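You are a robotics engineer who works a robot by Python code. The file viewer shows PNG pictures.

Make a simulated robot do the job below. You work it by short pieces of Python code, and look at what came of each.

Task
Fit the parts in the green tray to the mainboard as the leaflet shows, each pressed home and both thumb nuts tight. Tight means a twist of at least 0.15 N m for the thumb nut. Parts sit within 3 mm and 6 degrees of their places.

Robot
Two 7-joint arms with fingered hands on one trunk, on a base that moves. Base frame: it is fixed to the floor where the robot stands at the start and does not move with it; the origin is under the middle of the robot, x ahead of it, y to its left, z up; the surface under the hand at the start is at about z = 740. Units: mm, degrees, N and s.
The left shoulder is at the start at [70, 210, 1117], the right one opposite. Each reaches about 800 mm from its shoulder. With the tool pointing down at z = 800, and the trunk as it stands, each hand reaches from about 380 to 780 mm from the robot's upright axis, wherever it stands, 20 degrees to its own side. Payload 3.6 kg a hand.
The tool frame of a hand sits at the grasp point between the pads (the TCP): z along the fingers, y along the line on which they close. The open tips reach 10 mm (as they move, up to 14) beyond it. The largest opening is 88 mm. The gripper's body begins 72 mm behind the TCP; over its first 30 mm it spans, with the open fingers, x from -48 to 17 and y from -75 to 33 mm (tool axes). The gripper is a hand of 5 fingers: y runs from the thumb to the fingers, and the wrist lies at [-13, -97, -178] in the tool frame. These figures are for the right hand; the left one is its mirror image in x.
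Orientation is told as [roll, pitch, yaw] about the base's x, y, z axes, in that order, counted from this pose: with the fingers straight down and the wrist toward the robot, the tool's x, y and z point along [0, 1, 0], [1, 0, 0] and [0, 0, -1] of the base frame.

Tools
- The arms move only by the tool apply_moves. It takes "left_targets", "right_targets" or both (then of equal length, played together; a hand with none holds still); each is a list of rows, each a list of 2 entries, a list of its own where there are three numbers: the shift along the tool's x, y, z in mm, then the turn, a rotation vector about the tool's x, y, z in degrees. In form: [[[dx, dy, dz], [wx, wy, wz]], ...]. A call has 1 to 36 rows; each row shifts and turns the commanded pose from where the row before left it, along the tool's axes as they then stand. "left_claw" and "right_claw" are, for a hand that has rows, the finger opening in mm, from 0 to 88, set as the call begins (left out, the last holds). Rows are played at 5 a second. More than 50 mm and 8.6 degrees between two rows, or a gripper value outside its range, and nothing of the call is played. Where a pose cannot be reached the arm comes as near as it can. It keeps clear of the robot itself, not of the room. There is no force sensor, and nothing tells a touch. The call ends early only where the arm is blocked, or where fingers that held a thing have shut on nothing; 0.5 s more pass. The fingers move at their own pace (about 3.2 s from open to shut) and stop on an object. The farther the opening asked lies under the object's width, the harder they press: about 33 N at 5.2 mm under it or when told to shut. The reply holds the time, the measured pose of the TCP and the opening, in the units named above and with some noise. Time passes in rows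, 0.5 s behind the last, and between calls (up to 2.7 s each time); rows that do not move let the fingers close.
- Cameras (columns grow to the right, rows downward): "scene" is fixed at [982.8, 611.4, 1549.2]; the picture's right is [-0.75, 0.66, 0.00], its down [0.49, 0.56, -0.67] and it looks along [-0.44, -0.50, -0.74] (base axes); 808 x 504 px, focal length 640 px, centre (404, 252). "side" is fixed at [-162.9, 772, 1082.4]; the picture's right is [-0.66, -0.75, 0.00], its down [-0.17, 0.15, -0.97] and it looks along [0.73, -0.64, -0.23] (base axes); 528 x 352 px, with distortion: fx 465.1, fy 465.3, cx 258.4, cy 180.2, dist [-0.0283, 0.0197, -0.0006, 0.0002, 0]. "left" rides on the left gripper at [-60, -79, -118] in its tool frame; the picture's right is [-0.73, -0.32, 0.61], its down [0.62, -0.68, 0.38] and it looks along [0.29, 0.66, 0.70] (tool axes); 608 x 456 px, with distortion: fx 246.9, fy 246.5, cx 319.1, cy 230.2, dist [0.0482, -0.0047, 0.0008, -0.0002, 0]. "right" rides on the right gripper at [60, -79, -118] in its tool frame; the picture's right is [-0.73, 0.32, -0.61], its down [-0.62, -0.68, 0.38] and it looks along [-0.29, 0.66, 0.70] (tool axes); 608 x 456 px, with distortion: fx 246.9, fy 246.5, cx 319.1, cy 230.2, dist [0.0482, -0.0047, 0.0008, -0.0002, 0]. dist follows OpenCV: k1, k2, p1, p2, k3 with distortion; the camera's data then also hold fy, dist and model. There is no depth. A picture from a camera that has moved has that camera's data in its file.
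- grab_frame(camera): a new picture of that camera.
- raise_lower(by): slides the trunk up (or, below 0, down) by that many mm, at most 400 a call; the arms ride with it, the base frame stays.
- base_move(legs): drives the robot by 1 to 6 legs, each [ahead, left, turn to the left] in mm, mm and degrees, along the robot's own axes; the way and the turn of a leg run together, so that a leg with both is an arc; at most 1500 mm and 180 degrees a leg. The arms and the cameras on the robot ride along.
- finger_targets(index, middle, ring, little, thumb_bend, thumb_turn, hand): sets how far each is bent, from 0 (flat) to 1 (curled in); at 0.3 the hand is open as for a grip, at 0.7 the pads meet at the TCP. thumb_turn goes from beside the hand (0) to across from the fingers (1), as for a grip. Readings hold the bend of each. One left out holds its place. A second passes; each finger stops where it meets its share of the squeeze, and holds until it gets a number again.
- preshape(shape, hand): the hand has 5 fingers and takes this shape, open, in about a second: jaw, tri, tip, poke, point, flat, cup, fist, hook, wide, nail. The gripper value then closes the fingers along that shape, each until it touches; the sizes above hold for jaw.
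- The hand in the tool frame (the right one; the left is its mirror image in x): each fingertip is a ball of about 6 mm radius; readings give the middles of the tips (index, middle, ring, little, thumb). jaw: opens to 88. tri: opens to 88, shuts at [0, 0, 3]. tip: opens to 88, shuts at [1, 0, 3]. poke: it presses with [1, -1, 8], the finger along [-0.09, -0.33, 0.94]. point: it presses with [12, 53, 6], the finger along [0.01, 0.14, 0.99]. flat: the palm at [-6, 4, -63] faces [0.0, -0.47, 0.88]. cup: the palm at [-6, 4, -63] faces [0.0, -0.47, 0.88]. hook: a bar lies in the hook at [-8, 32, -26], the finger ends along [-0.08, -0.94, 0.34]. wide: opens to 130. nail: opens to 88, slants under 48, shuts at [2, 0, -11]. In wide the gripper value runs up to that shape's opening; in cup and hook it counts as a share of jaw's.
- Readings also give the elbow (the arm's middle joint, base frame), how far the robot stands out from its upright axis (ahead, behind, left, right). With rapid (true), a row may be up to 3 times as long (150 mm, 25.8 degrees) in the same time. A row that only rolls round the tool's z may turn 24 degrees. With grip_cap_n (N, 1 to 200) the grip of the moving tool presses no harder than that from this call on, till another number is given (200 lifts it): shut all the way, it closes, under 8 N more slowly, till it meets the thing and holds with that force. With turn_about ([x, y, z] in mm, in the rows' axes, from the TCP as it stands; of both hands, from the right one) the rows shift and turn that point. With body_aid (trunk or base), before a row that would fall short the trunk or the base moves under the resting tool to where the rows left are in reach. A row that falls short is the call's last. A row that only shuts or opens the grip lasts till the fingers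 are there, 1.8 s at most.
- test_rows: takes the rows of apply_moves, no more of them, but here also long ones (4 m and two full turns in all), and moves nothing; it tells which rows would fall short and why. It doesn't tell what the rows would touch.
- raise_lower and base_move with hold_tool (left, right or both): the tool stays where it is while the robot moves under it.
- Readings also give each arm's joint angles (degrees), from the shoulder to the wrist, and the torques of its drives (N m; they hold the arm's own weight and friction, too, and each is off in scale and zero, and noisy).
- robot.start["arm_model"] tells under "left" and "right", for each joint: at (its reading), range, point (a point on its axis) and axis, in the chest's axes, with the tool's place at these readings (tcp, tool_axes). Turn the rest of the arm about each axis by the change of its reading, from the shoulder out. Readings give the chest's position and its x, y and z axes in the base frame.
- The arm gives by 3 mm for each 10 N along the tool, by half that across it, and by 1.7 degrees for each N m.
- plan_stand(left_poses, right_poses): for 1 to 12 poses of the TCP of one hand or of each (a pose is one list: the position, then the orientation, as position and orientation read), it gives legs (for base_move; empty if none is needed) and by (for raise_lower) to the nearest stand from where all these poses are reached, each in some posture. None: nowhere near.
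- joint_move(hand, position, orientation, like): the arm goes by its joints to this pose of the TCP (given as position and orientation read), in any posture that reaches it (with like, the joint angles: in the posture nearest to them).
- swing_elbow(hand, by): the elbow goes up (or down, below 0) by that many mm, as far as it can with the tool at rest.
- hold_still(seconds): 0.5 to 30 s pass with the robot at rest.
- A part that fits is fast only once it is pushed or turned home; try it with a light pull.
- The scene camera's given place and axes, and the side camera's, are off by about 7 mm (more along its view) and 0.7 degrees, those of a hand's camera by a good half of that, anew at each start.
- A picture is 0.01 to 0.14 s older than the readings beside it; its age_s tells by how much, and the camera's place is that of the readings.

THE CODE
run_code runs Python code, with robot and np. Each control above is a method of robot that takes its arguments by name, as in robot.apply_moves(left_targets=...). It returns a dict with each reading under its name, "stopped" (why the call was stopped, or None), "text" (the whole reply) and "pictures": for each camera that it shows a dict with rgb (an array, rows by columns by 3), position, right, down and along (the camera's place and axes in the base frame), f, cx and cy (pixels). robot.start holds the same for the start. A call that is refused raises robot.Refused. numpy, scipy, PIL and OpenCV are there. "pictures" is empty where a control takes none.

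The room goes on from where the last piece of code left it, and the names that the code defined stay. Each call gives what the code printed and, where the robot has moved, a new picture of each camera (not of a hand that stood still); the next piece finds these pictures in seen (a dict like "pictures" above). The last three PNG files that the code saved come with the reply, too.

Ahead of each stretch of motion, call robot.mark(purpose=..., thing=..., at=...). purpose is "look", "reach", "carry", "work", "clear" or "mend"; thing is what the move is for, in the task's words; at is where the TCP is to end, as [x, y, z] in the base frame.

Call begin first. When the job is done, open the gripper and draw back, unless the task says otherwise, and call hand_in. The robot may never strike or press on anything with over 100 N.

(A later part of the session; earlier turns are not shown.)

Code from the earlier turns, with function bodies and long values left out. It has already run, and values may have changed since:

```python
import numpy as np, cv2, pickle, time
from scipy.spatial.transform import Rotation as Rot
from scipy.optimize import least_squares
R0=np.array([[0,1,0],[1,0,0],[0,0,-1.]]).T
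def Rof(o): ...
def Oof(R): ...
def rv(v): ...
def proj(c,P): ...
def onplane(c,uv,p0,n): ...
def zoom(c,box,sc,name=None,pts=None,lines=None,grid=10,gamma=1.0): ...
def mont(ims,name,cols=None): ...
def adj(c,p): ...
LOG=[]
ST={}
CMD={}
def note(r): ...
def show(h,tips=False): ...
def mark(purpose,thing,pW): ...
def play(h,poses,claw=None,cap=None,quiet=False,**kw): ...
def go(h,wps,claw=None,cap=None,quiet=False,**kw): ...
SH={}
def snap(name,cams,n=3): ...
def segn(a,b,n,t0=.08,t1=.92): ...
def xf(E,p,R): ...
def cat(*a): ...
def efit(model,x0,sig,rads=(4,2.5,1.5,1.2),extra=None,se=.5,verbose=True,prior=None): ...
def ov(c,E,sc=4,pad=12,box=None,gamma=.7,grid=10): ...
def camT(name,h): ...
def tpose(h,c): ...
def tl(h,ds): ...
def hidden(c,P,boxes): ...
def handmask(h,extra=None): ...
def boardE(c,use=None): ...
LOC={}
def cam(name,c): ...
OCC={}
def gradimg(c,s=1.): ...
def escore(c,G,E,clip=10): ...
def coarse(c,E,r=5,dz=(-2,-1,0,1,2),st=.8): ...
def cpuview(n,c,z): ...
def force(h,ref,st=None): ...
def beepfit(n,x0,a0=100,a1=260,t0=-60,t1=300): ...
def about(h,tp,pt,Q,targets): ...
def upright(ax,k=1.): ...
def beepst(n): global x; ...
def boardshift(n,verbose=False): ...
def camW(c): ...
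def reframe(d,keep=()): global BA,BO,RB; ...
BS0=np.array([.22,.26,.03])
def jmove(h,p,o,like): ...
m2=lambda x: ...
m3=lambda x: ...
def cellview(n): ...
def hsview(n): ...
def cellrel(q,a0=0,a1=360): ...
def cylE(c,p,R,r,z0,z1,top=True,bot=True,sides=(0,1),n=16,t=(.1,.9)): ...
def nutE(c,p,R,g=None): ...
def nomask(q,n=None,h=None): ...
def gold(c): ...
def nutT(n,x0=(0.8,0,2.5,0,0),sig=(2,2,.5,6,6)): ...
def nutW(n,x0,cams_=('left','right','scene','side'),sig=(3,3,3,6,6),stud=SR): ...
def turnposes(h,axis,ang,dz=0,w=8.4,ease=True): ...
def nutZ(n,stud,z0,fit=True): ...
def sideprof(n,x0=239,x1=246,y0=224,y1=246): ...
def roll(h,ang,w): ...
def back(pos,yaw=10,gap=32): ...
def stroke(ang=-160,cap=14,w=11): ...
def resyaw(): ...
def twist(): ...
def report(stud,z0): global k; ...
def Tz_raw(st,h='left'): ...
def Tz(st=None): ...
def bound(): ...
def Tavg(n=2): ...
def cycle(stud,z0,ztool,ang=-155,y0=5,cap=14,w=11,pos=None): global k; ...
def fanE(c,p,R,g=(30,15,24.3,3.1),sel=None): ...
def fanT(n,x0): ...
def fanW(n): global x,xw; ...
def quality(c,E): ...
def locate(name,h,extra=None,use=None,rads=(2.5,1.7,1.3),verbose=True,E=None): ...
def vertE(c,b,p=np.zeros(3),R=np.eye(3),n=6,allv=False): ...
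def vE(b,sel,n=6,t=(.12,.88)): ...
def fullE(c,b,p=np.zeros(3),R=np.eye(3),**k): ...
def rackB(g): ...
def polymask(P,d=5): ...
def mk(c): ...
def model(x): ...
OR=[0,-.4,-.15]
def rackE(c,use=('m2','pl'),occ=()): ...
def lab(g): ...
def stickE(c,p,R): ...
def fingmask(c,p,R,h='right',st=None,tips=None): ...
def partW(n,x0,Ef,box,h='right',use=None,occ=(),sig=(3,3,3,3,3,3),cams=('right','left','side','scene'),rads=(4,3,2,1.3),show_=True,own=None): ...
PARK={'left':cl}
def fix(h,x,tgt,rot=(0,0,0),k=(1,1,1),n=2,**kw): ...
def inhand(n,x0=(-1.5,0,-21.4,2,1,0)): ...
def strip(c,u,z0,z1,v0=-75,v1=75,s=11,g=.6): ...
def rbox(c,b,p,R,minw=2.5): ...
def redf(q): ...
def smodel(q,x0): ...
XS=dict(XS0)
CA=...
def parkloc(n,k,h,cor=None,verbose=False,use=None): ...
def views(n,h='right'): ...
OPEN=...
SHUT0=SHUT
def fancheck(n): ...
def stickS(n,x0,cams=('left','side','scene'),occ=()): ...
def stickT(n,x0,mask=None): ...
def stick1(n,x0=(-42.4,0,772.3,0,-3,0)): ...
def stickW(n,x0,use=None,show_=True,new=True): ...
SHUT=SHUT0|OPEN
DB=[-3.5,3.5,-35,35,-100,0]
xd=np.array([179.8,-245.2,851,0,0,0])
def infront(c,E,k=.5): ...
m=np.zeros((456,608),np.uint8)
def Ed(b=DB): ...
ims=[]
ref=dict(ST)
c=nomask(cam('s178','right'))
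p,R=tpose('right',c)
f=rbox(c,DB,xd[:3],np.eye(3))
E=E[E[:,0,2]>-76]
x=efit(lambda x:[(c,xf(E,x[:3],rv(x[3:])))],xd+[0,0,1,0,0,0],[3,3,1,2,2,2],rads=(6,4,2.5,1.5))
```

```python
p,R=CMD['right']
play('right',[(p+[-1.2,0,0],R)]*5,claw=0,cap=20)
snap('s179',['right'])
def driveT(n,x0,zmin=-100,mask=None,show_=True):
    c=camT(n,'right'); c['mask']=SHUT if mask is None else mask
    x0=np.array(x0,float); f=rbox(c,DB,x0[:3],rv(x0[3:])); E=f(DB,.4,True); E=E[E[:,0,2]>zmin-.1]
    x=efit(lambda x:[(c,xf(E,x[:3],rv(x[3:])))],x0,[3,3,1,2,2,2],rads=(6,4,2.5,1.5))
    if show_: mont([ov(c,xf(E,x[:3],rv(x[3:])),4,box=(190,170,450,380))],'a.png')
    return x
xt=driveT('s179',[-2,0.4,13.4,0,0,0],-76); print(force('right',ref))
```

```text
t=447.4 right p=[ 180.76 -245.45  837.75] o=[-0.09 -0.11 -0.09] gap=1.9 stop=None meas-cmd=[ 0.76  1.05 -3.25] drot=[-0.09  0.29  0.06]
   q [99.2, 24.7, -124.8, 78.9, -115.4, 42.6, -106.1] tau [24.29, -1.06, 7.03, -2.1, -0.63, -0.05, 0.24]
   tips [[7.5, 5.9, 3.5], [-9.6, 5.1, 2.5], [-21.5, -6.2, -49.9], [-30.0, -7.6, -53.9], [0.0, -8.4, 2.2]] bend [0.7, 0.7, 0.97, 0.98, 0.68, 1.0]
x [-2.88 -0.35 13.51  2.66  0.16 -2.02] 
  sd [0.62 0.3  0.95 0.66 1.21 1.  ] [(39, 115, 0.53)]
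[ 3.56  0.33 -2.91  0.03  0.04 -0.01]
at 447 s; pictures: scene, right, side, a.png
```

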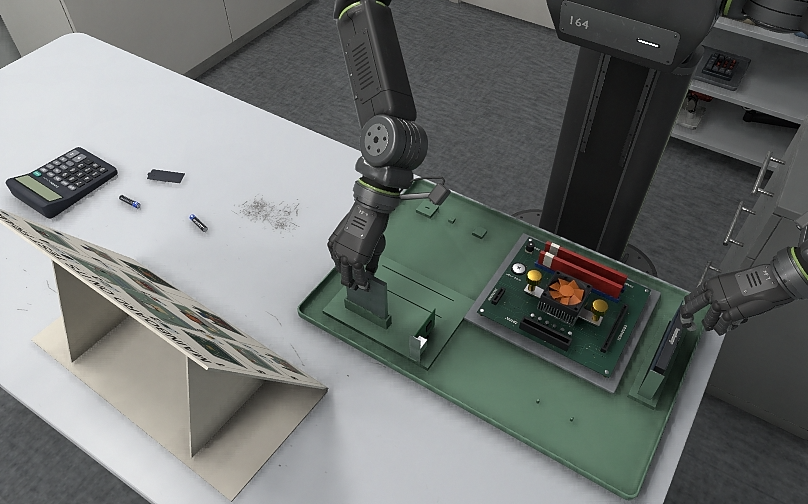

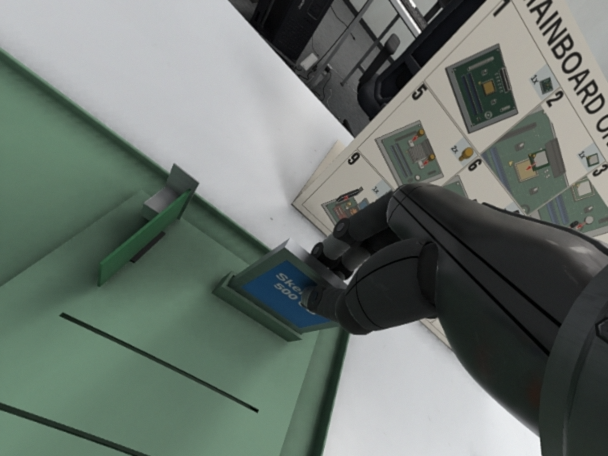

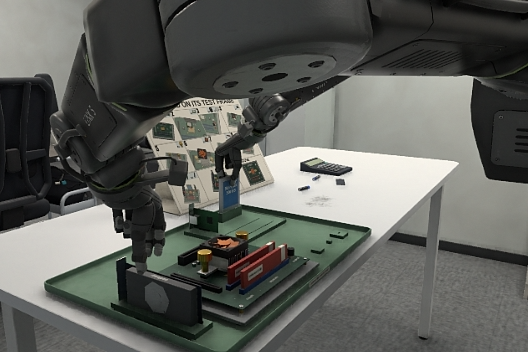

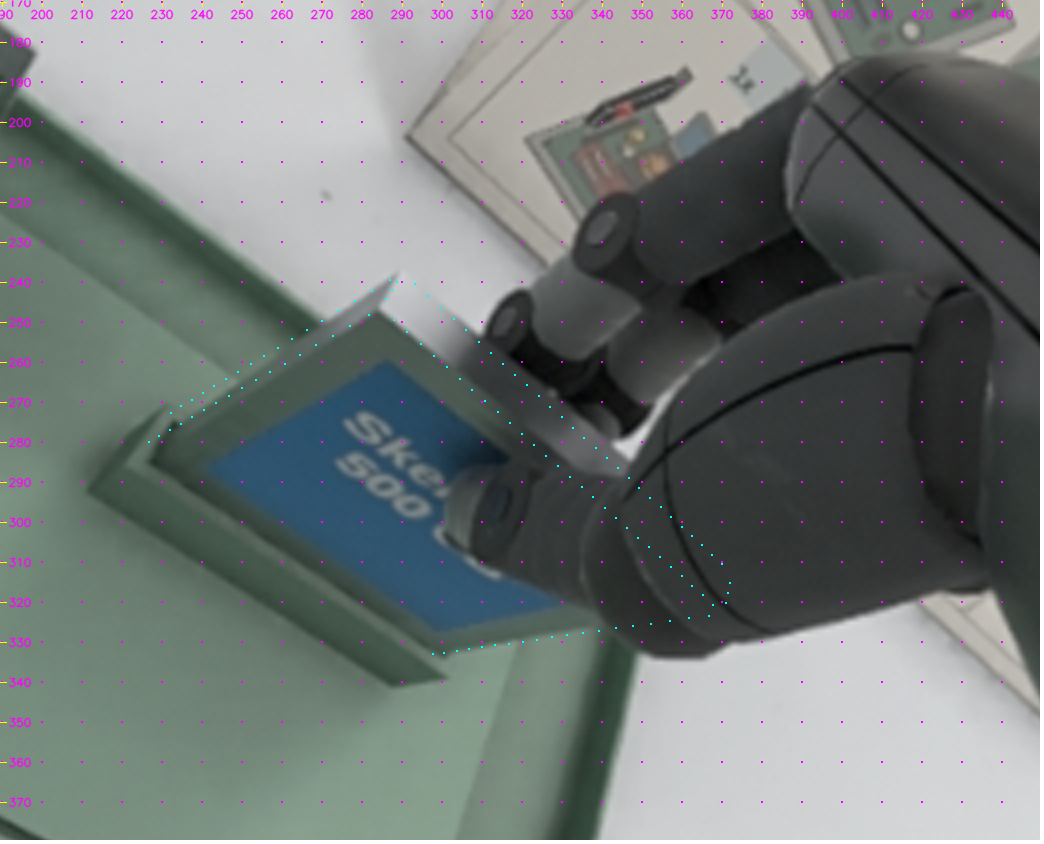

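```python
c7=nomask(cam('s177','right')); c7['mask']=m>0
c8=nomask(cam('s178','right')); c8['mask']=OPEN
for uv in ([261.5,273.7],[225.5,295],[280,330.5],[325.5,320]): print(onplane(c7,uv,[176.8,0,0],[1,0,0]))
def DE(c,p,R,zmin=-100.1):
    f=rbox(c,DB,p,R); o=(c['position']-p)@R
    def g(G):
        b=[-G[0],G[0],-G[1],G[1],-G[5],0]; E=f(b,.3,True); k=f(DB,.3,True)[:,0,2]>zmin; E=E[k]
        if o[0]<-10:
            P=[[-G[0],G[2],-G[3]],[-G[0],-G[2],-G[3]],[-G[0],-G[2],-G[4]],[-G[0],G[2],-G[4]]]
            E=cat(E,*[segn(P[i],P[(i+1)%4],18,.04,.96) for i in range(4)])
        return E
    return g
x0=np.array([180.3,-244.8,852,0,0,0]); G0=np.array([3.5,35,28,10,70,100])
g7=DE(c7,x0[:3],np.eye(3),-74); g8=DE(c8,x0[:3],np.eye(3),-74)
mod=lambda x:[(c7,xf(g7(x[6:12]),x[:3],rv(x[3:6]))),(adj(c8,np.r_[x[12:15],0,0,0]),xf(g8(x[6:12]),x[:3],rv(x[3:6])))]
x=efit(mod,np.r_[x0,G0,0,0,0],[2,2,.5,1,1,1,.5,1,2,3,3,.01,.3,.3,.3],rads=(5,3,2,1.3))
mont([ov(q,E,4,box=(190,230,370,360),grid=0) for q,E in mod(x)],'a.png')
```

```text
[ 176.8  -217.34  844.28]
[ 176.8  -217.09  780.51]
[ 176.8  -273.93  780.44]
[ 176.8  -273.79  844.07]
x [ 180.37 -245.14  852.08    0.01    0.14    0.03    3.64   35.19   28.19    7.86   71.36  100.      0.55    1.26   -0.11] 
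  sd [0.28 0.34 0.48 0.23 0.48 0.23 0.06 0.27 0.24 0.3  1.61 0.01 0.14 0.1  0.28] [(144, 173, 0.12), (82, 185, 0.13)]
at 447 s; pictures: a.png
```

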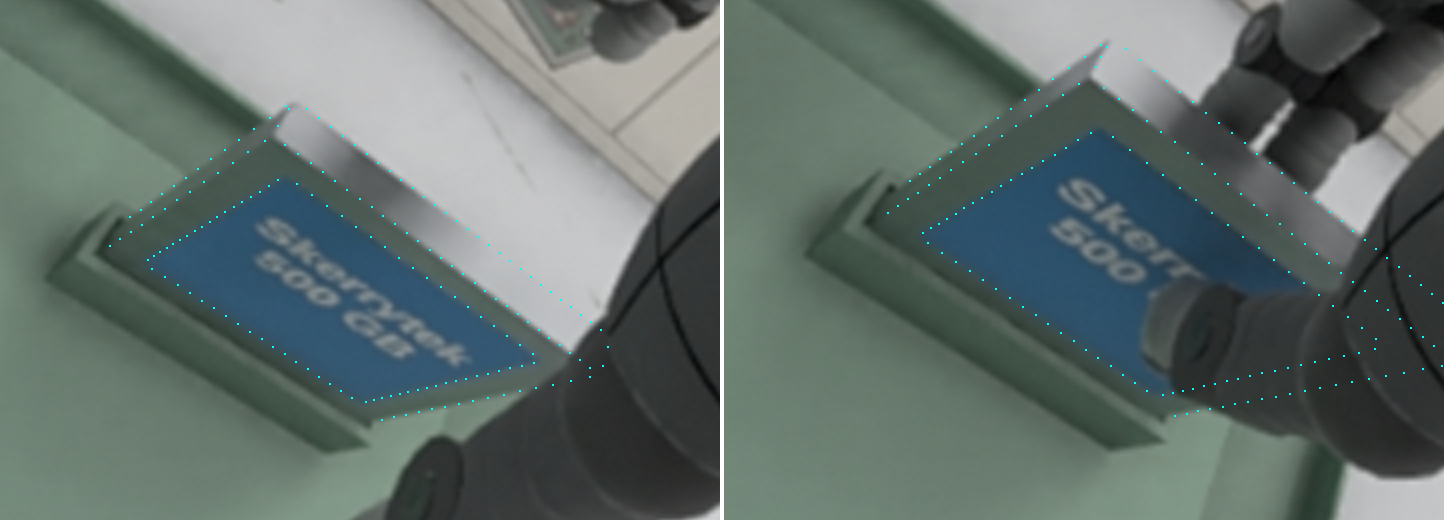

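```python
DG=np.array([3.6,35.1,28.1,8,72,100.])
def driveT(n,x0,zmin=-100.1,mask=None,show_=True):
    c=camT(n,'right'); c['mask']=SHUT if mask is None else mask
    x0=np.array(x0,float); E=DE(c,x0[:3],rv(x0[3:]),zmin)(DG); res=[]
    mod=lambda x:[(c,xf(E,x[:3],rv(x[3:])))]
    for du in (-1.5,0,1.5):
        for a in (-3,0,3):
            x=efit(mod,x0+[du,0,0,0,a,0],[3,3,1,2,2,2],rads=(4,2.5,1.5),verbose=False); res.append((quality(*mod(x)[0]),x))
    x=efit(mod,max(res,key=lambda r:r[0])[1],[3,3,1,3,3,3],rads=(2,1.3))
    if show_: mont([ov(*mod(x)[0],4,box=(170,170,450,380))],'a.png')
    return x
SHUT=SHUT0
xt=driveT('s179',[-1,0.4,14.2,0,0,0],-74)
mark('carry','drive',[78,0,850])
p,R=CMD['right']
go('right',[(p+[0,0,34],R)],n=6)
snap('s180',['right','scene','side','left'])
xt=driveT('s180',xt); print(force('right',ref))
```

```text
x [-1.8  -0.35 14.8   0.09 -0.22 -0.59] 
  sd [0.41 0.23 0.74 0.17 0.25 0.35] [(99, 185, 0.08)]
t=449.1 right p=[ 181.75 -246.96  873.42] o=[-0.15 -0.19 -0.08] gap=2.2 stop=None meas-cmd=[ 1.75 -0.46 -1.58] drot=[-0.15  0.21  0.06]
   q [102.9, 26.0, -123.5, 80.7, -111.7, 45.1, -109.3] tau [24.55, -0.8, 7.29, -2.45, -0.63, -0.08, 0.11]
x [-2.34 -1.23 14.39  2.45  0.29  4.42] 
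  sd [0.33 0.19 0.58 0.11 0.11 0.19] [(143, 228, 0.1)]
[ 3.88  0.61 -3.52  0.04  0.02 -0.13]
at 449 s; pictures: scene, right, side, a.png
```

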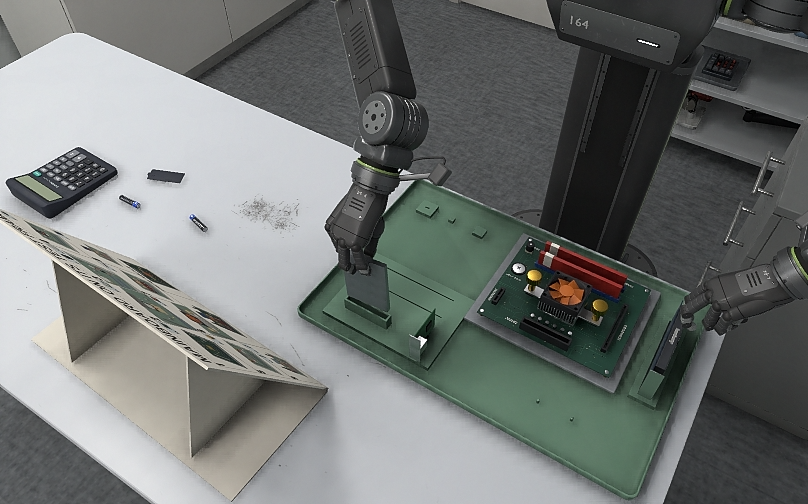

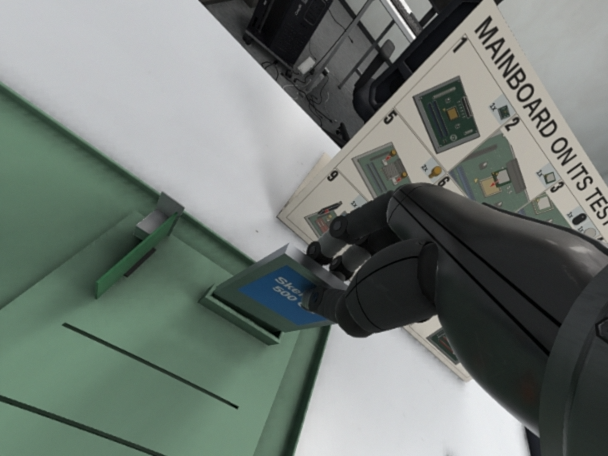

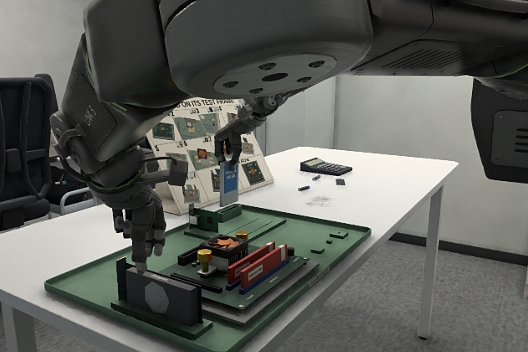

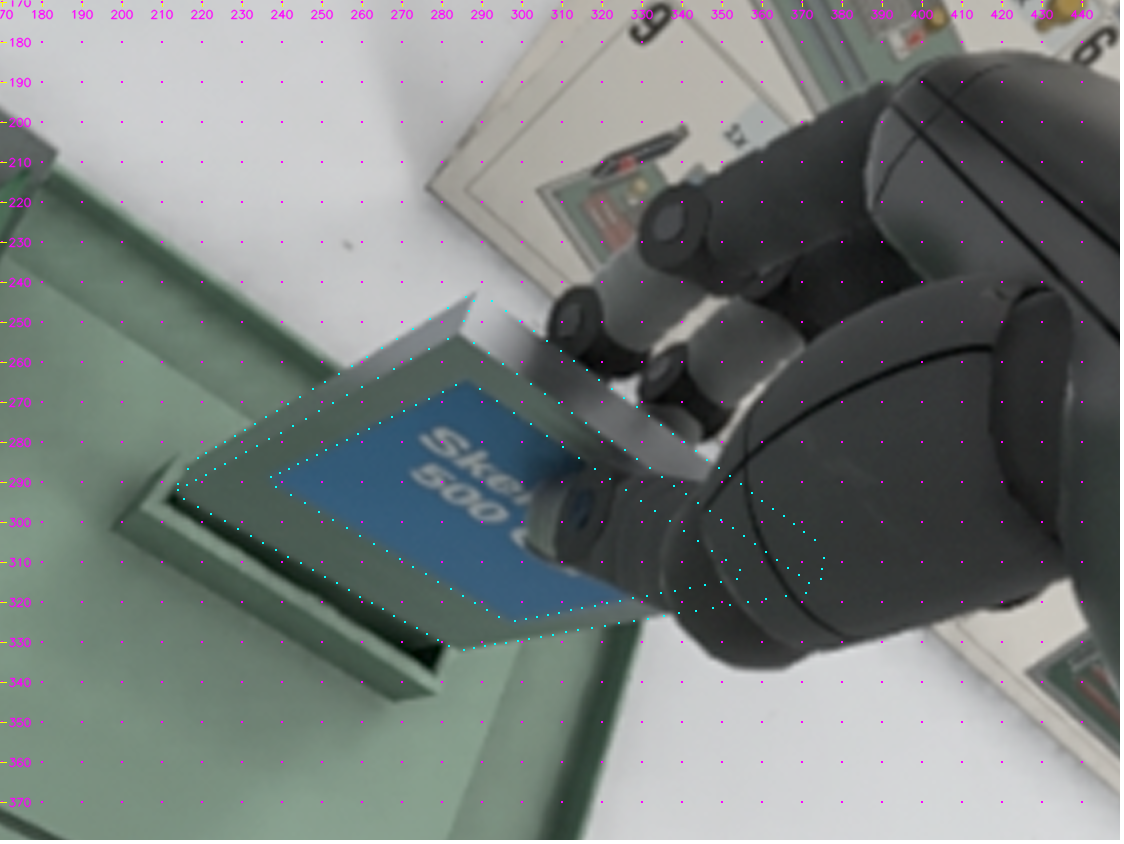

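```python
Q=rv(xt[3:]).T; pt=np.array([77.3,0,786.5+100])-Q@xt[:3]-[0.5,1.5,-1.5]
print(pt,Oof(Q@Rof(OR)))
go('right',[([100,-215,882],OR),([82,-110,884],Q@Rof(OR)),(pt,Q@Rof(OR))],v=34,rnd=40)
def driveW(n,x0=None,zmin=-100.1,new=True,use=None,show_=True):
    global xt
    if new: snap(n,['right','left','scene','side'])
    xt=driveT(n,xt,zmin,show_=False)
    LOC.pop((n,'right'),None); c0=cam(n,'right'); p,R=tpose('right',c0)
    def W(p,R): Q=R@R0.T; return np.r_[p+Q@xt[:3],Rot.from_matrix(Q@rv(xt[3:])).as_rotvec(degrees=True)]
    corf=lambda x:np.array([[DB[i],DB[2+j],max(DB[4+k],zmin)] for i in(0,1) for j in(0,1) for k in(0,1)])@rv(x[3:]).T+x[:3]
    c=locate(n,'right',[proj(c0,corf(W(p,R)))],use=use); p,R=tpose('right',c); x0=W(p,R)
    l=parkloc(n,'left','right',corf(x0),use=use); print(n,'left cam moved',l['position']-PARK['left']['position'],'tray',boardshift(n)-BS0)
    M=[]
    for i,q in enumerate(views(n)):
        q=adj(q,np.r_[CA[3*i:3*i+3],0,0,0]); E=DE(q,x0[:3],rv(x0[3:]),zmin)(DG)
        if i==1: q['mask']=q['mask']|handmask('left')
        E=E[~hidden(q,xf(E,x0[:3],rv(x0[3:]))[:,0],list(OCC.values()))]; M.append((q,E))
    mod=lambda x:[(q,xf(E,x[:3],rv(x[3:]))) for q,E in M]
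    x=efit(mod,x0,[3]*6,rads=(2.5,1.7,1.3)); XS[n]=x
    ends=lambda x:(np.array([[0,35,-100],[0,-35,-100]])@rv(x[3:]).T+x[:3]).ravel()
    print('  hand only',x0,ends(x0)); print('  F',force('right',ref),'  ends',ends(x))
    ims=[]
    for q,E in mod(x):
        E=cat(E,boardE(q,['ds'])); uv=proj(q,E[:,0]); w=max(np.ptp(uv[:,0]),np.ptp(uv[:,1]))+24; ims.append(ov(q,E,min(600/w,9),grid=0))
    if show_: mont(ims,'a.png',2)
    return x
x=driveW('s181')
```

```text
[ 79.28  -1.07 873.59] [-2.44 -0.79 -4.55]
t=451.8 right p=[ 79.53  -0.06 870.91] o=[-2.52 -0.2  -4.1 ] gap=1.9 stop=None meas-cmd=[ 0.25  1.01 -2.68] drot=[-0.03  0.59  0.45]
   q [94.3, -5.2, -108.6, 76.6, -120.1, 74.5, -85.5] tau [21.51, -0.53, 7.52, -1.77, -0.93, 0.03, 0.29]
x [-0.76 -1.32 13.83  3.95  1.9   5.27] 
  sd [0.51 0.43 0.91 0.29 0.25 0.4 ] [(53, 231, 0.41)]
s181 right true tool [ 79.52   0.37 870.99] [-2.71 -0.33 -4.47] true-cmd [ 0.24  1.44 -2.6 ] true-cam [-0.01  0.43  0.08] true-read [-0.56  0.66  0.69]
   alt [(121, 0.0), (119, 0.2), (119, 0.2), (118, 0.2), (92, 3.0)]
s181 left cam moved [ 0.27 -0.38 -0.54] tray [-0.16  0.06  0.03]
x [ 80.29  -0.46 885.44   1.53   2.94  -0.67] 
  sd [0.3  0.25 0.24 0.22 0.22 0.27] [(51, 236, 0.43), (47, 189, 0.62), (62, 137, 0.63), (61, 86, 0.5)]
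  hand only [ 78.63  -0.22 884.86   1.29   1.64   0.76] [ 75.3   37.   785.72  76.21 -32.98 784.13]
  F [ 0.9   0.58 -1.01 -0.    0.13  0.01]   ends [ 75.6   37.21 786.53  74.74 -32.76 784.69]
at 452 s; pictures: scene, right, side, a.png
```

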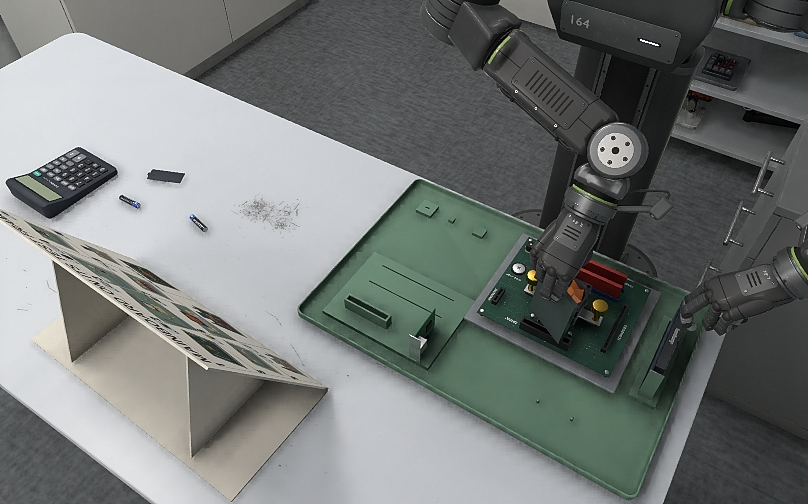

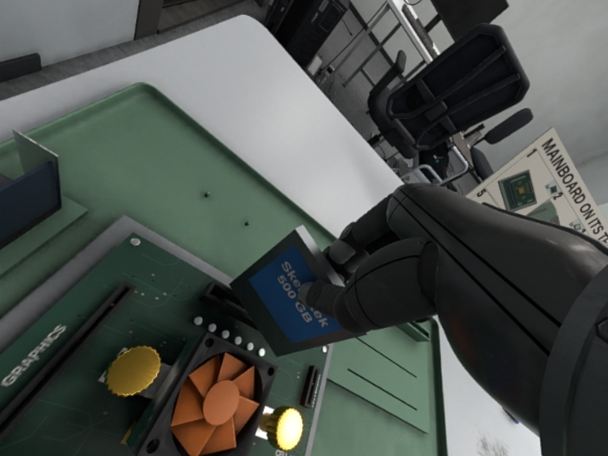

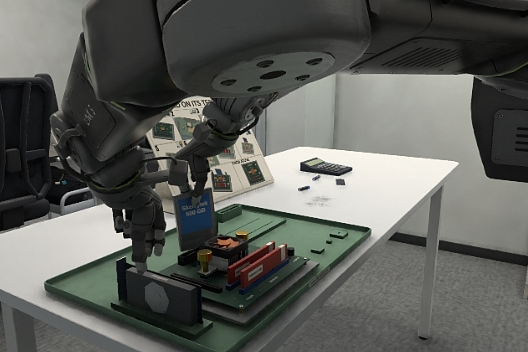

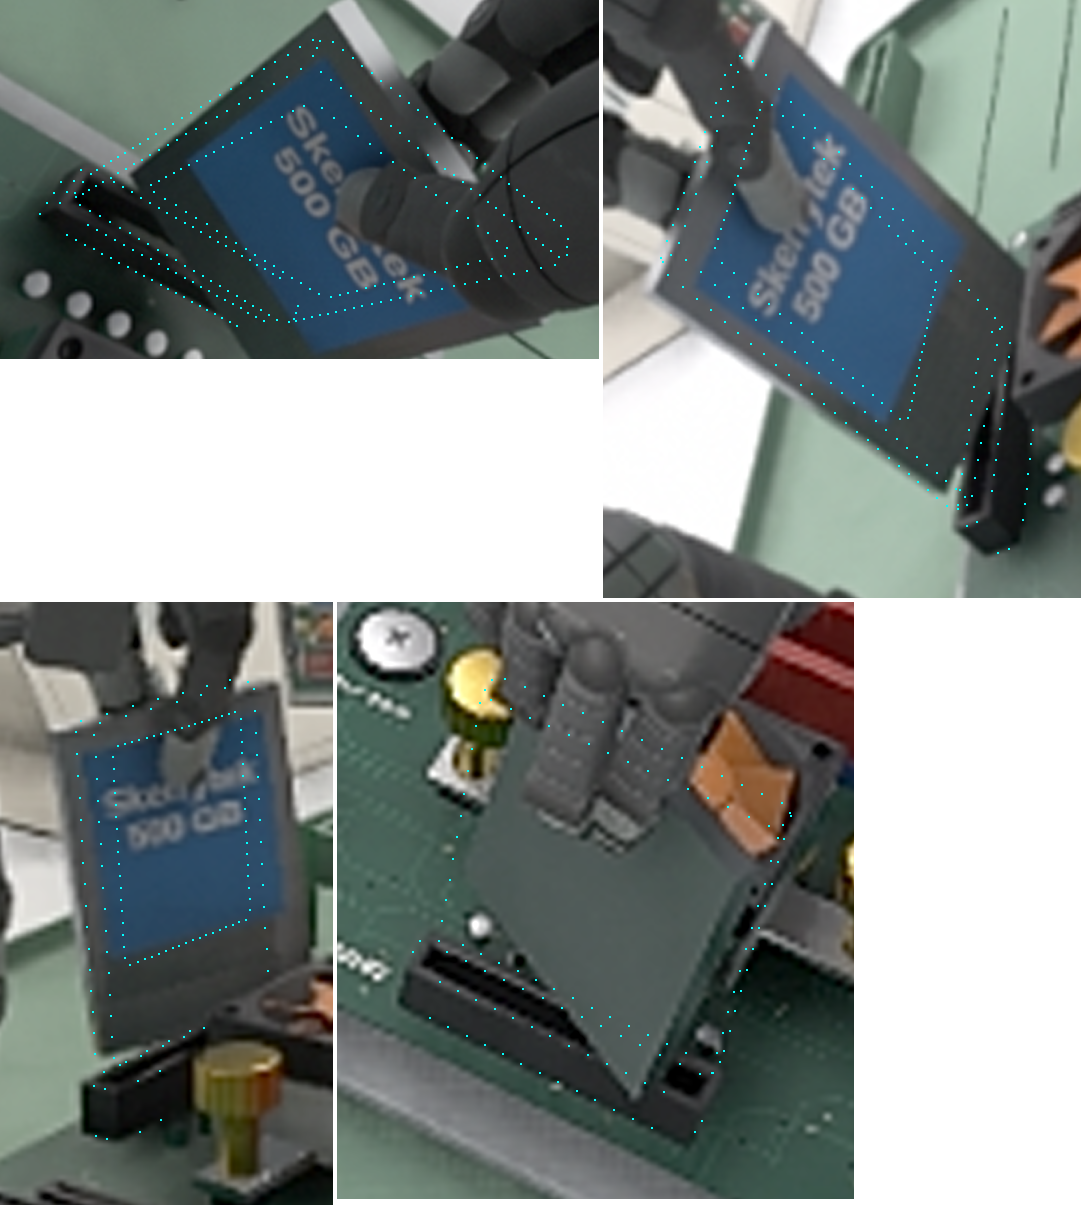

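```python
show('right',True)
for L in LOG[-4:]: print(L['t'],L['right_fingertips'],L['right_bend'],L['right_finger_gap'])
c=camT('s181','right'); 
mont([zoom(c,(210,200,400,370),6,gamma=.6)],'b.png')
obs=np.array([[248.5,280],[296,247.5],[288.5,343],[230,284.5],[277,355]])
P=np.array([[-3.6,28.1,-72],[-3.6,28.1,-8],[-3.6,-28.1,-72],[-3.6,35,-100],[-3.6,-35,-100]])
r=least_squares(lambda x:np.r_[(proj(c,P@rv(x[3:]).T+x[:3])-obs).ravel(),(x[2]-14.4)],[-2,-1,14.4,0,0,-15]); print(r.x,r.fun)
xt=driveT('s181',r.x)
```

```text
t=451.8 right p=[ 79.53  -0.06 870.91] o=[-2.52 -0.2  -4.1 ] gap=1.9 stop=None meas-cmd=[ 0.25  1.01 -2.68] drot=[-0.03  0.59  0.45]
   q [94.3, -5.2, -108.6, 76.6, -120.1, 74.5, -85.5] tau [21.51, -0.53, 7.52, -1.77, -0.93, 0.03, 0.29]
   tips [[2.4, 7.1, 2.8], [-7.5, 3.0, 2.4], [-21.0, -3.7, -55.5], [-31.0, -5.3, -59.1], [2.8, -7.0, 1.5]] bend [0.68, 0.71, 1.0, 1.0, 0.68, 1.0]
445.5 [[7.6, 16.6, 2.9], [-6.6, 16.5, 3.0], [-20.8, -5.7, -46.0], [-29.9, -7.3, -51.3], [-0.3, -15.8, 1.7]] [0.6, 0.6, 0.95, 0.96, 0.6, 1.0] 20.8
447.4 [[7.5, 5.9, 3.5], [-9.6, 5.1, 2.5], [-21.5, -6.2, -49.9], [-30.0, -7.6, -53.9], [0.0, -8.4, 2.2]] [0.7, 0.7, 0.97, 0.98, 0.68, 1.0] 1.9
449.1 [[10.0, 3.7, 1.5], [-8.5, 5.2, 3.1], [-21.0, -3.7, -55.5], [-31.0, -5.3, -59.1], [-0.2, -8.7, 2.0]] [0.71, 0.7, 1.0, 1.0, 0.67, 1.0] 2.2
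451.8 [[2.4, 7.1, 2.8], [-7.5, 3.0, 2.4], [-21.0, -3.7, -55.5], [-31.0, -5.3, -59.1], [2.8, -7.0, 1.5]] [0.68, 0.71, 1.0, 1.0, 0.68, 1.0] 1.9
[ -1.09  -1.34  13.79  -1.27   2.38 -23.46] [ 0.11  0.1  -0.35 -0.06  1.71  0.6  -0.62 -1.25 -0.59  0.34 -0.61]
x [ -0.04   0.59  14.32  -2.39   3.4  -24.11] 
  sd [0.17 0.13 0.32 0.11 0.13 0.32] [(135, 206, 0.15)]
at 452 s; pictures: b.png, a.png
```

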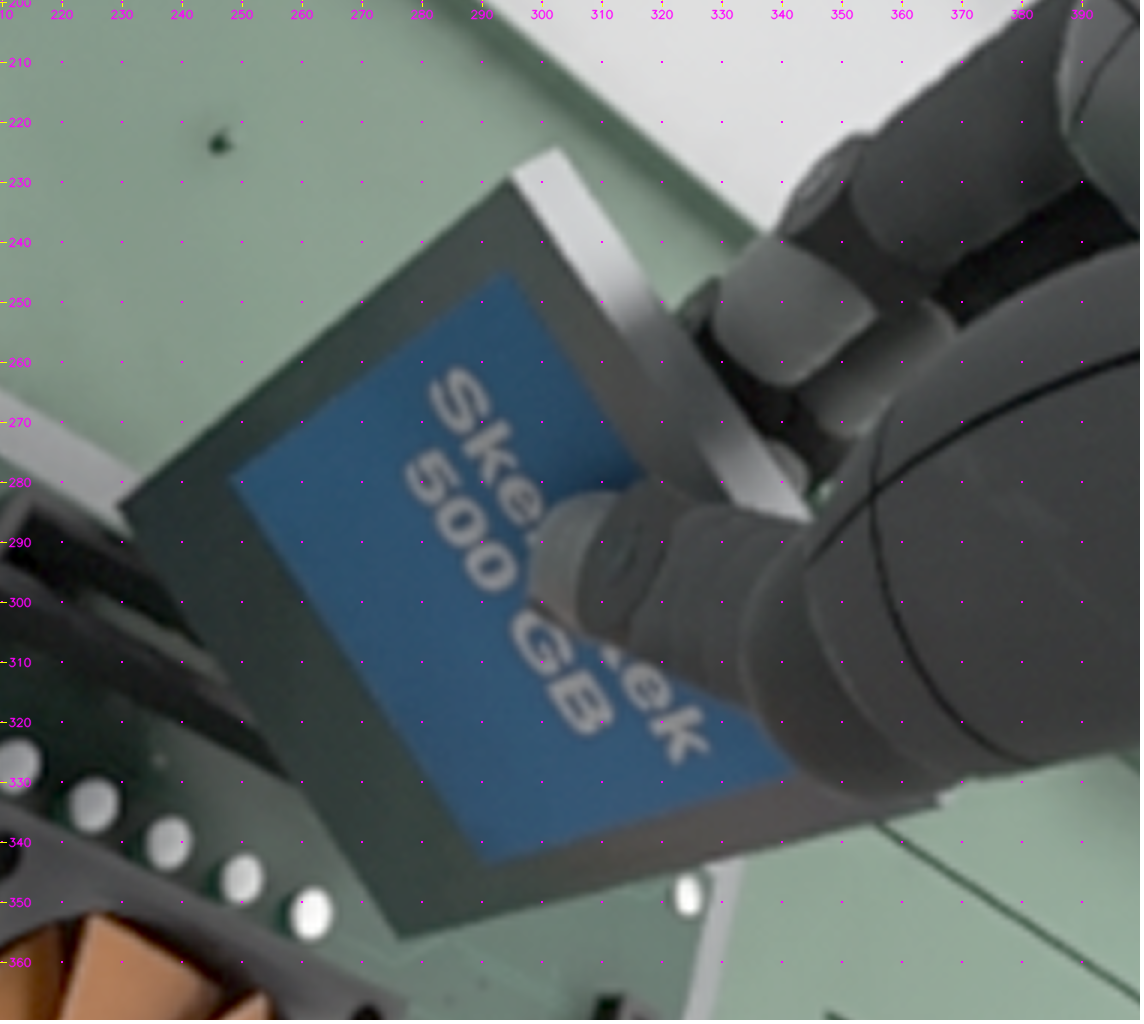

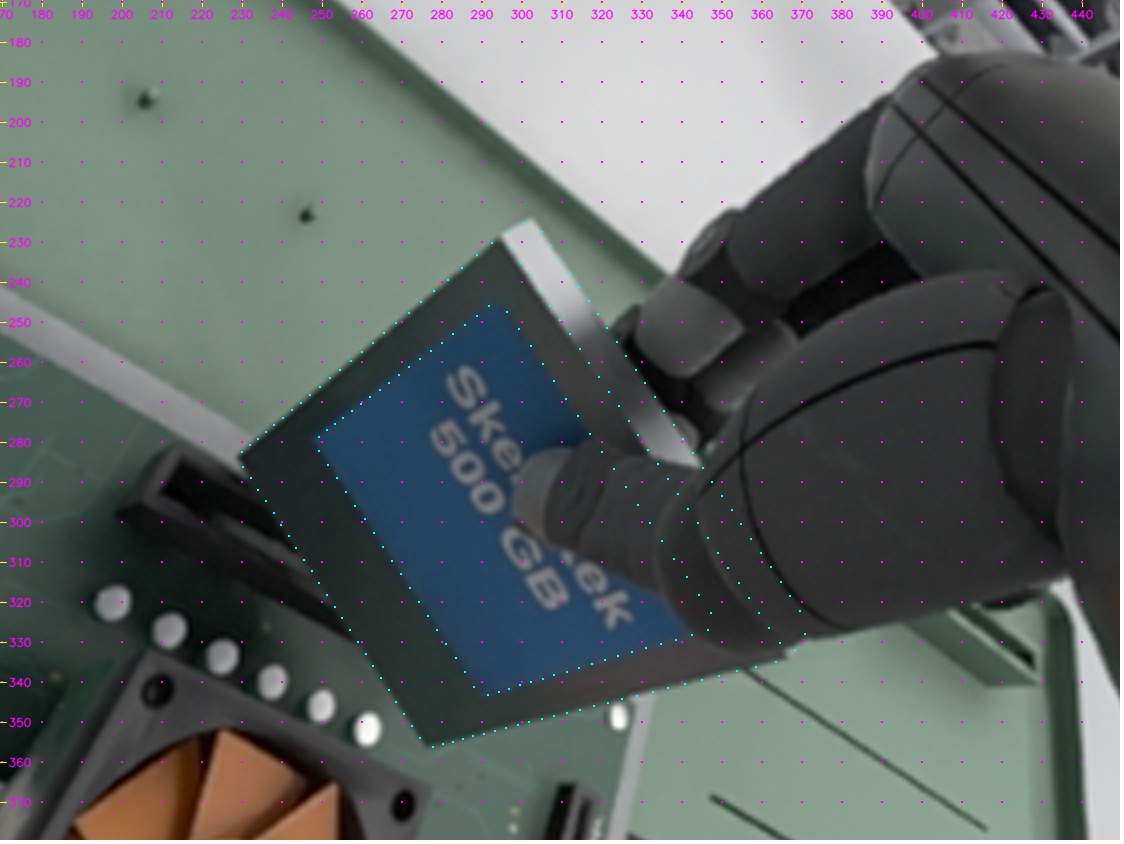

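```python
mark('mend','drive',[79,0,873])
p,R=CMD['right']
play('right',[(p+[0,0,.7*i],R) for i in (1,2,3,3)],claw=0,cap=9)
snap('s182',['right','left','scene','side'])
def driveT(n,x0,zmin=-100.1,mask=None,show_=True):
    c=camT(n,'right'); c['mask']=SHUT if mask is None else mask
    t=np.array(SH[n]['st']['right_fingertips']); yw=-np.degrees(np.arctan2(t[0,1]-t[1,1],t[0,0]-t[1,0]))
    x0=np.array(x0,float); res=[]
    for y0 in {round(yw),round(x0[5])}:
      x1=x0.copy(); x1[5]=y0; E=DE(c,x1[:3],rv(x1[3:]),zmin)(DG); mod=lambda x:[(c,xf(E,x[:3],rv(x[3:])))]
      for du in (-1.5,1.5):
        for a in (-3,0,3):
            x=efit(mod,x1+[du,0,0,0,a,0],[3,3,1,3,3,4],rads=(7,4,2.5,1.5),verbose=False); res.append((quality(*mod(x)[0]),x))
    x1=max(res,key=lambda r:r[0])[1]; E=DE(c,x1[:3],rv(x1[3:]),zmin)(DG); mod=lambda x:[(c,xf(E,x[:3],rv(x[3:])))]
    x=efit(mod,x1,[3,3,1,3,3,3],rads=(2,1.3))
    if show_: mont([ov(*mod(x)[0],4,box=(170,170,450,380))],'a.png')
    return x
xt=driveT('s182',xt)
```

```text
t=452.8 right p=[ 77.95   0.96 874.33] o=[-2.48 -0.1  -4.22] gap=1.1 stop=None meas-cmd=[-1.33  2.03 -1.36] drot=[0.01 0.69 0.33]
   q [91.4, -4.3, -104.0, 76.5, -123.6, 77.7, -87.8] tau [21.89, -1.16, 8.19, -1.22, -0.93, 0.12, 0.2]
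   tips [[6.9, 4.6, 2.8], [-5.7, 8.6, 4.0], [-21.0, -3.7, -55.5], [-31.0, -5.3, -59.1], [-3.5, -7.8, 2.0]] bend [0.71, 0.67, 1.0, 1.0, 0.68, 1.0]
x [ 0.41 -2.91 14.69  5.6   7.6  20.47] 
  sd [0.41 0.27 0.73 0.15 0.18 0.19] [(143, 238, 0.15)]
at 453 s; pictures: scene, side, a.png
```

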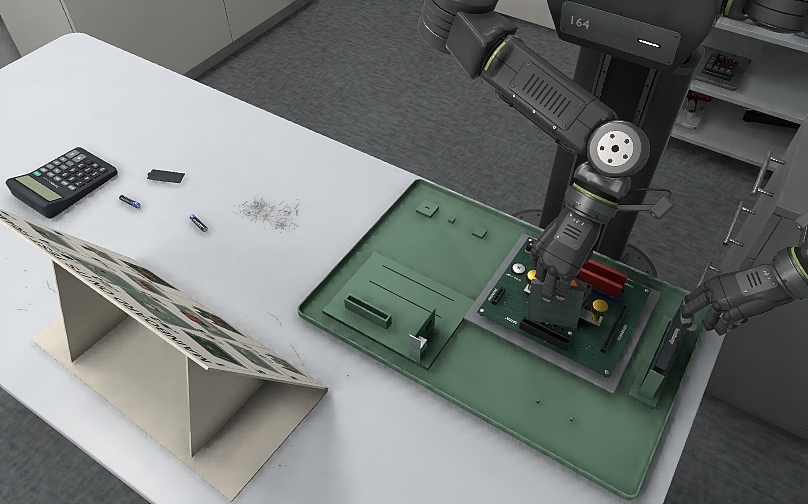

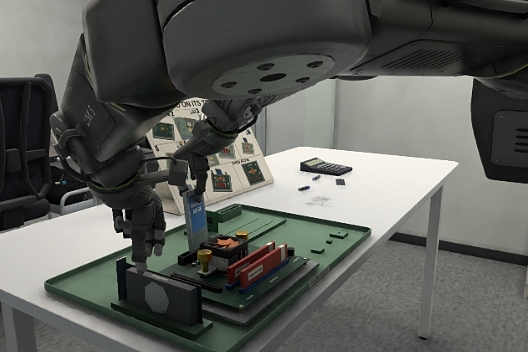

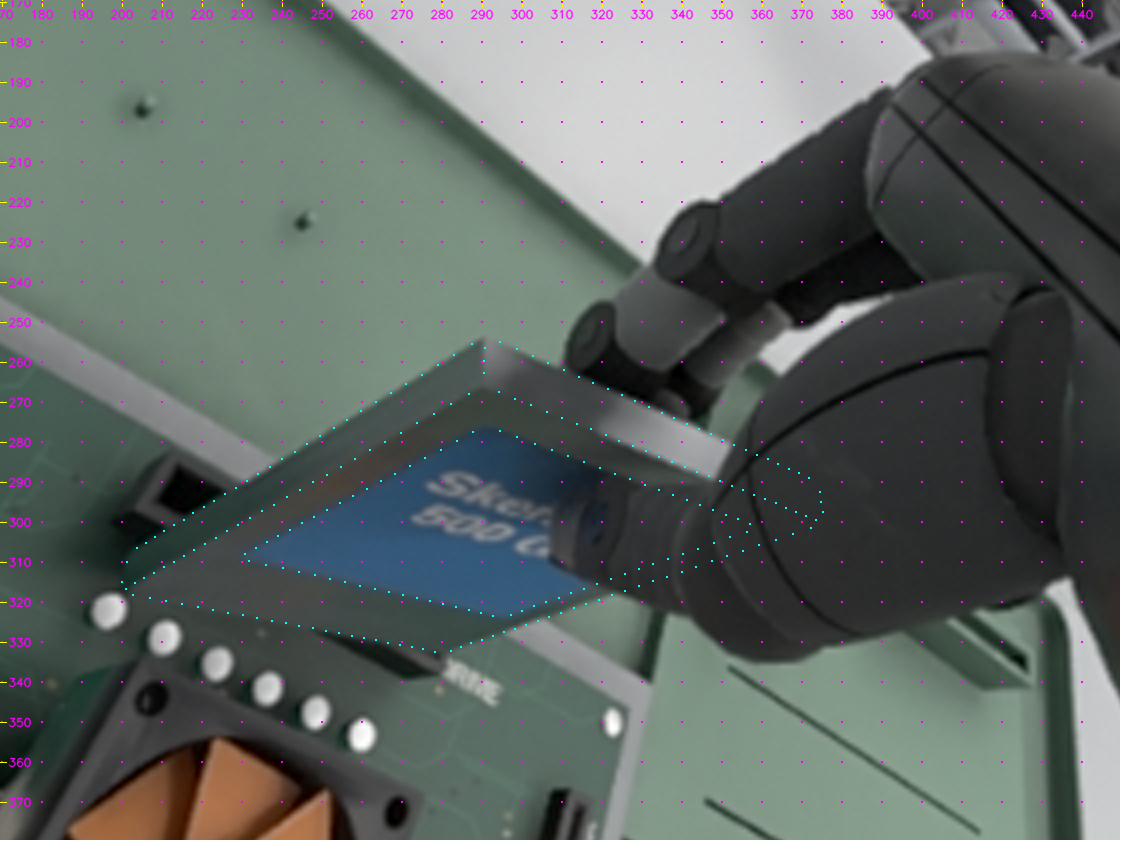

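```python
def tyaw():
    t=np.array(ST['right_fingertips']); return round(-np.degrees(np.arctan2(t[0,1]-t[1,1],t[0,0]-t[1,0])),1)
for i in range(3):
    note(robot.hold_still(seconds=.5)); t=ST['right_fingertips']; print(ST['t'],tyaw(),t[0],t[1],t[4],ST['right_bend'],ST['right_finger_gap'])
snap('s183',['right','left','scene','side']); xt=driveT('s183',xt*[1,0,1,0,.3,0])
```

```text
453.3 7.8 [8.3, 5.1, 2.7] [-7.1, 7.2, 4.2] [-1.8, -9.4, 2.2] [0.7, 0.68, 1.0, 1.0, 0.68, 1.0] 2.6
453.8 5.6 [7.1, 4.8, 3.5] [-7.1, 6.2, 3.4] [-1.2, -8.2, 2.0] [0.7, 0.69, 1.0, 1.0, 0.68, 1.0] 2.4
454.3 0.8 [6.8, 6.0, 3.7] [-7.1, 6.2, 3.4] [-1.2, -8.2, 2.0] [0.7, 0.69, 1.0, 1.0, 0.68, 1.0] 1.8
x [-1.56 -1.59 14.64  4.13  2.25  2.55] 
  sd [0.37 0.21 0.65 0.12 0.17 0.24] [(141, 236, 0.11)]
at 454 s; pictures: scene, side, a.png
```

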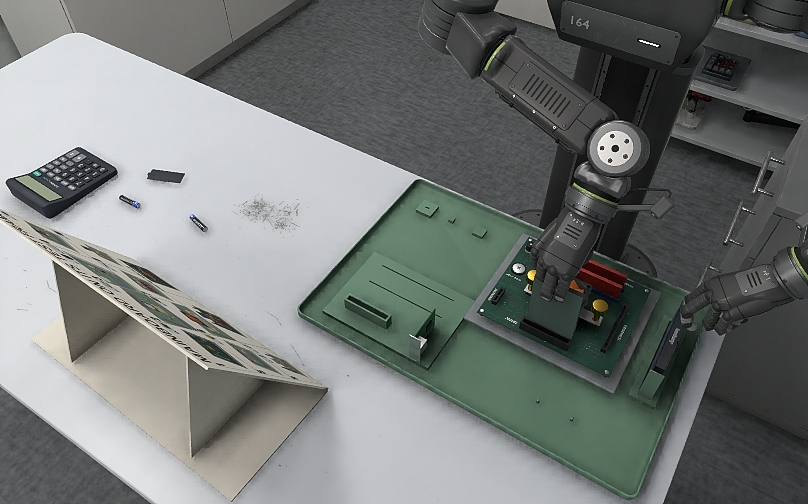

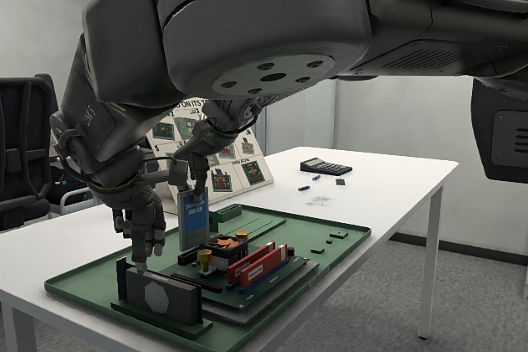

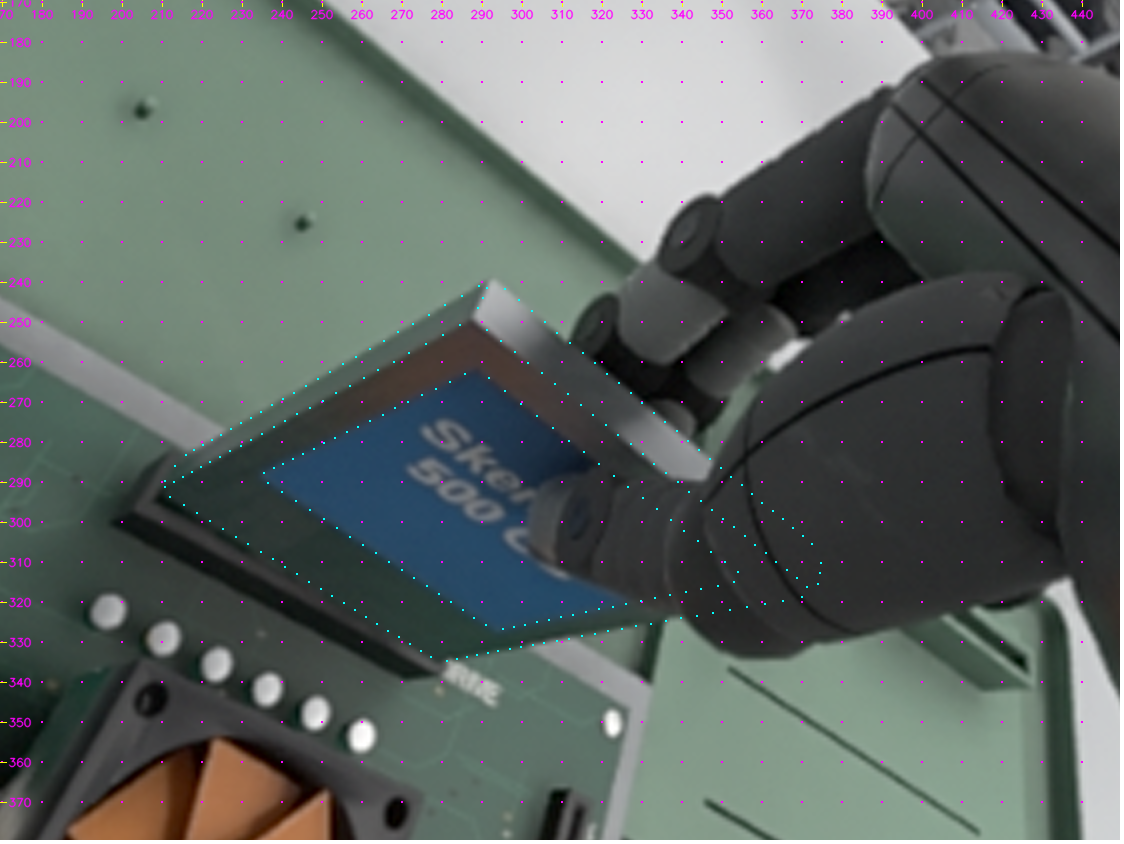

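```python
x=driveW('s183',new=False)
```

```text
x [-1.55 -1.6  14.62  4.14  2.25  2.55] 
  sd [0.37 0.21 0.65 0.12 0.17 0.24] [(141, 236, 0.12)]
s183 right true tool [ 80.57   0.95 873.6 ] [-2.67 -0.26 -4.35] true-cmd [ 1.29  2.02 -2.09] true-cam [ 2.52 -0.07 -0.86] true-read [0.55 0.39 0.5 ]
   alt [(142, 0.0), (142, 0.0), (142, 0.1), (114, 2.5), (96, 3.9)]
s183 left cam moved [ 0.25 -0.19 -0.46] tray [-0.29  0.04  0.04]
x [ 78.17   0.69 889.58   1.47   1.92  -1.41] 
  sd [0.14 0.11 0.2  0.1  0.11 0.11] [(139, 236, 0.13), (136, 194, 0.18), (98, 139, 0.17), (58, 86, 0.51)]
  hand only [ 78.88   0.16 888.28   1.54   1.99  -1.85] [ 76.61  37.87 789.29  74.31 -32.07 787.45]
  F [ 2.22  0.87 -2.85  0.05  0.14 -0.06]   ends [ 75.73  38.28 790.56  73.98 -31.67 788.79]
at 454 s; pictures: a.png
```

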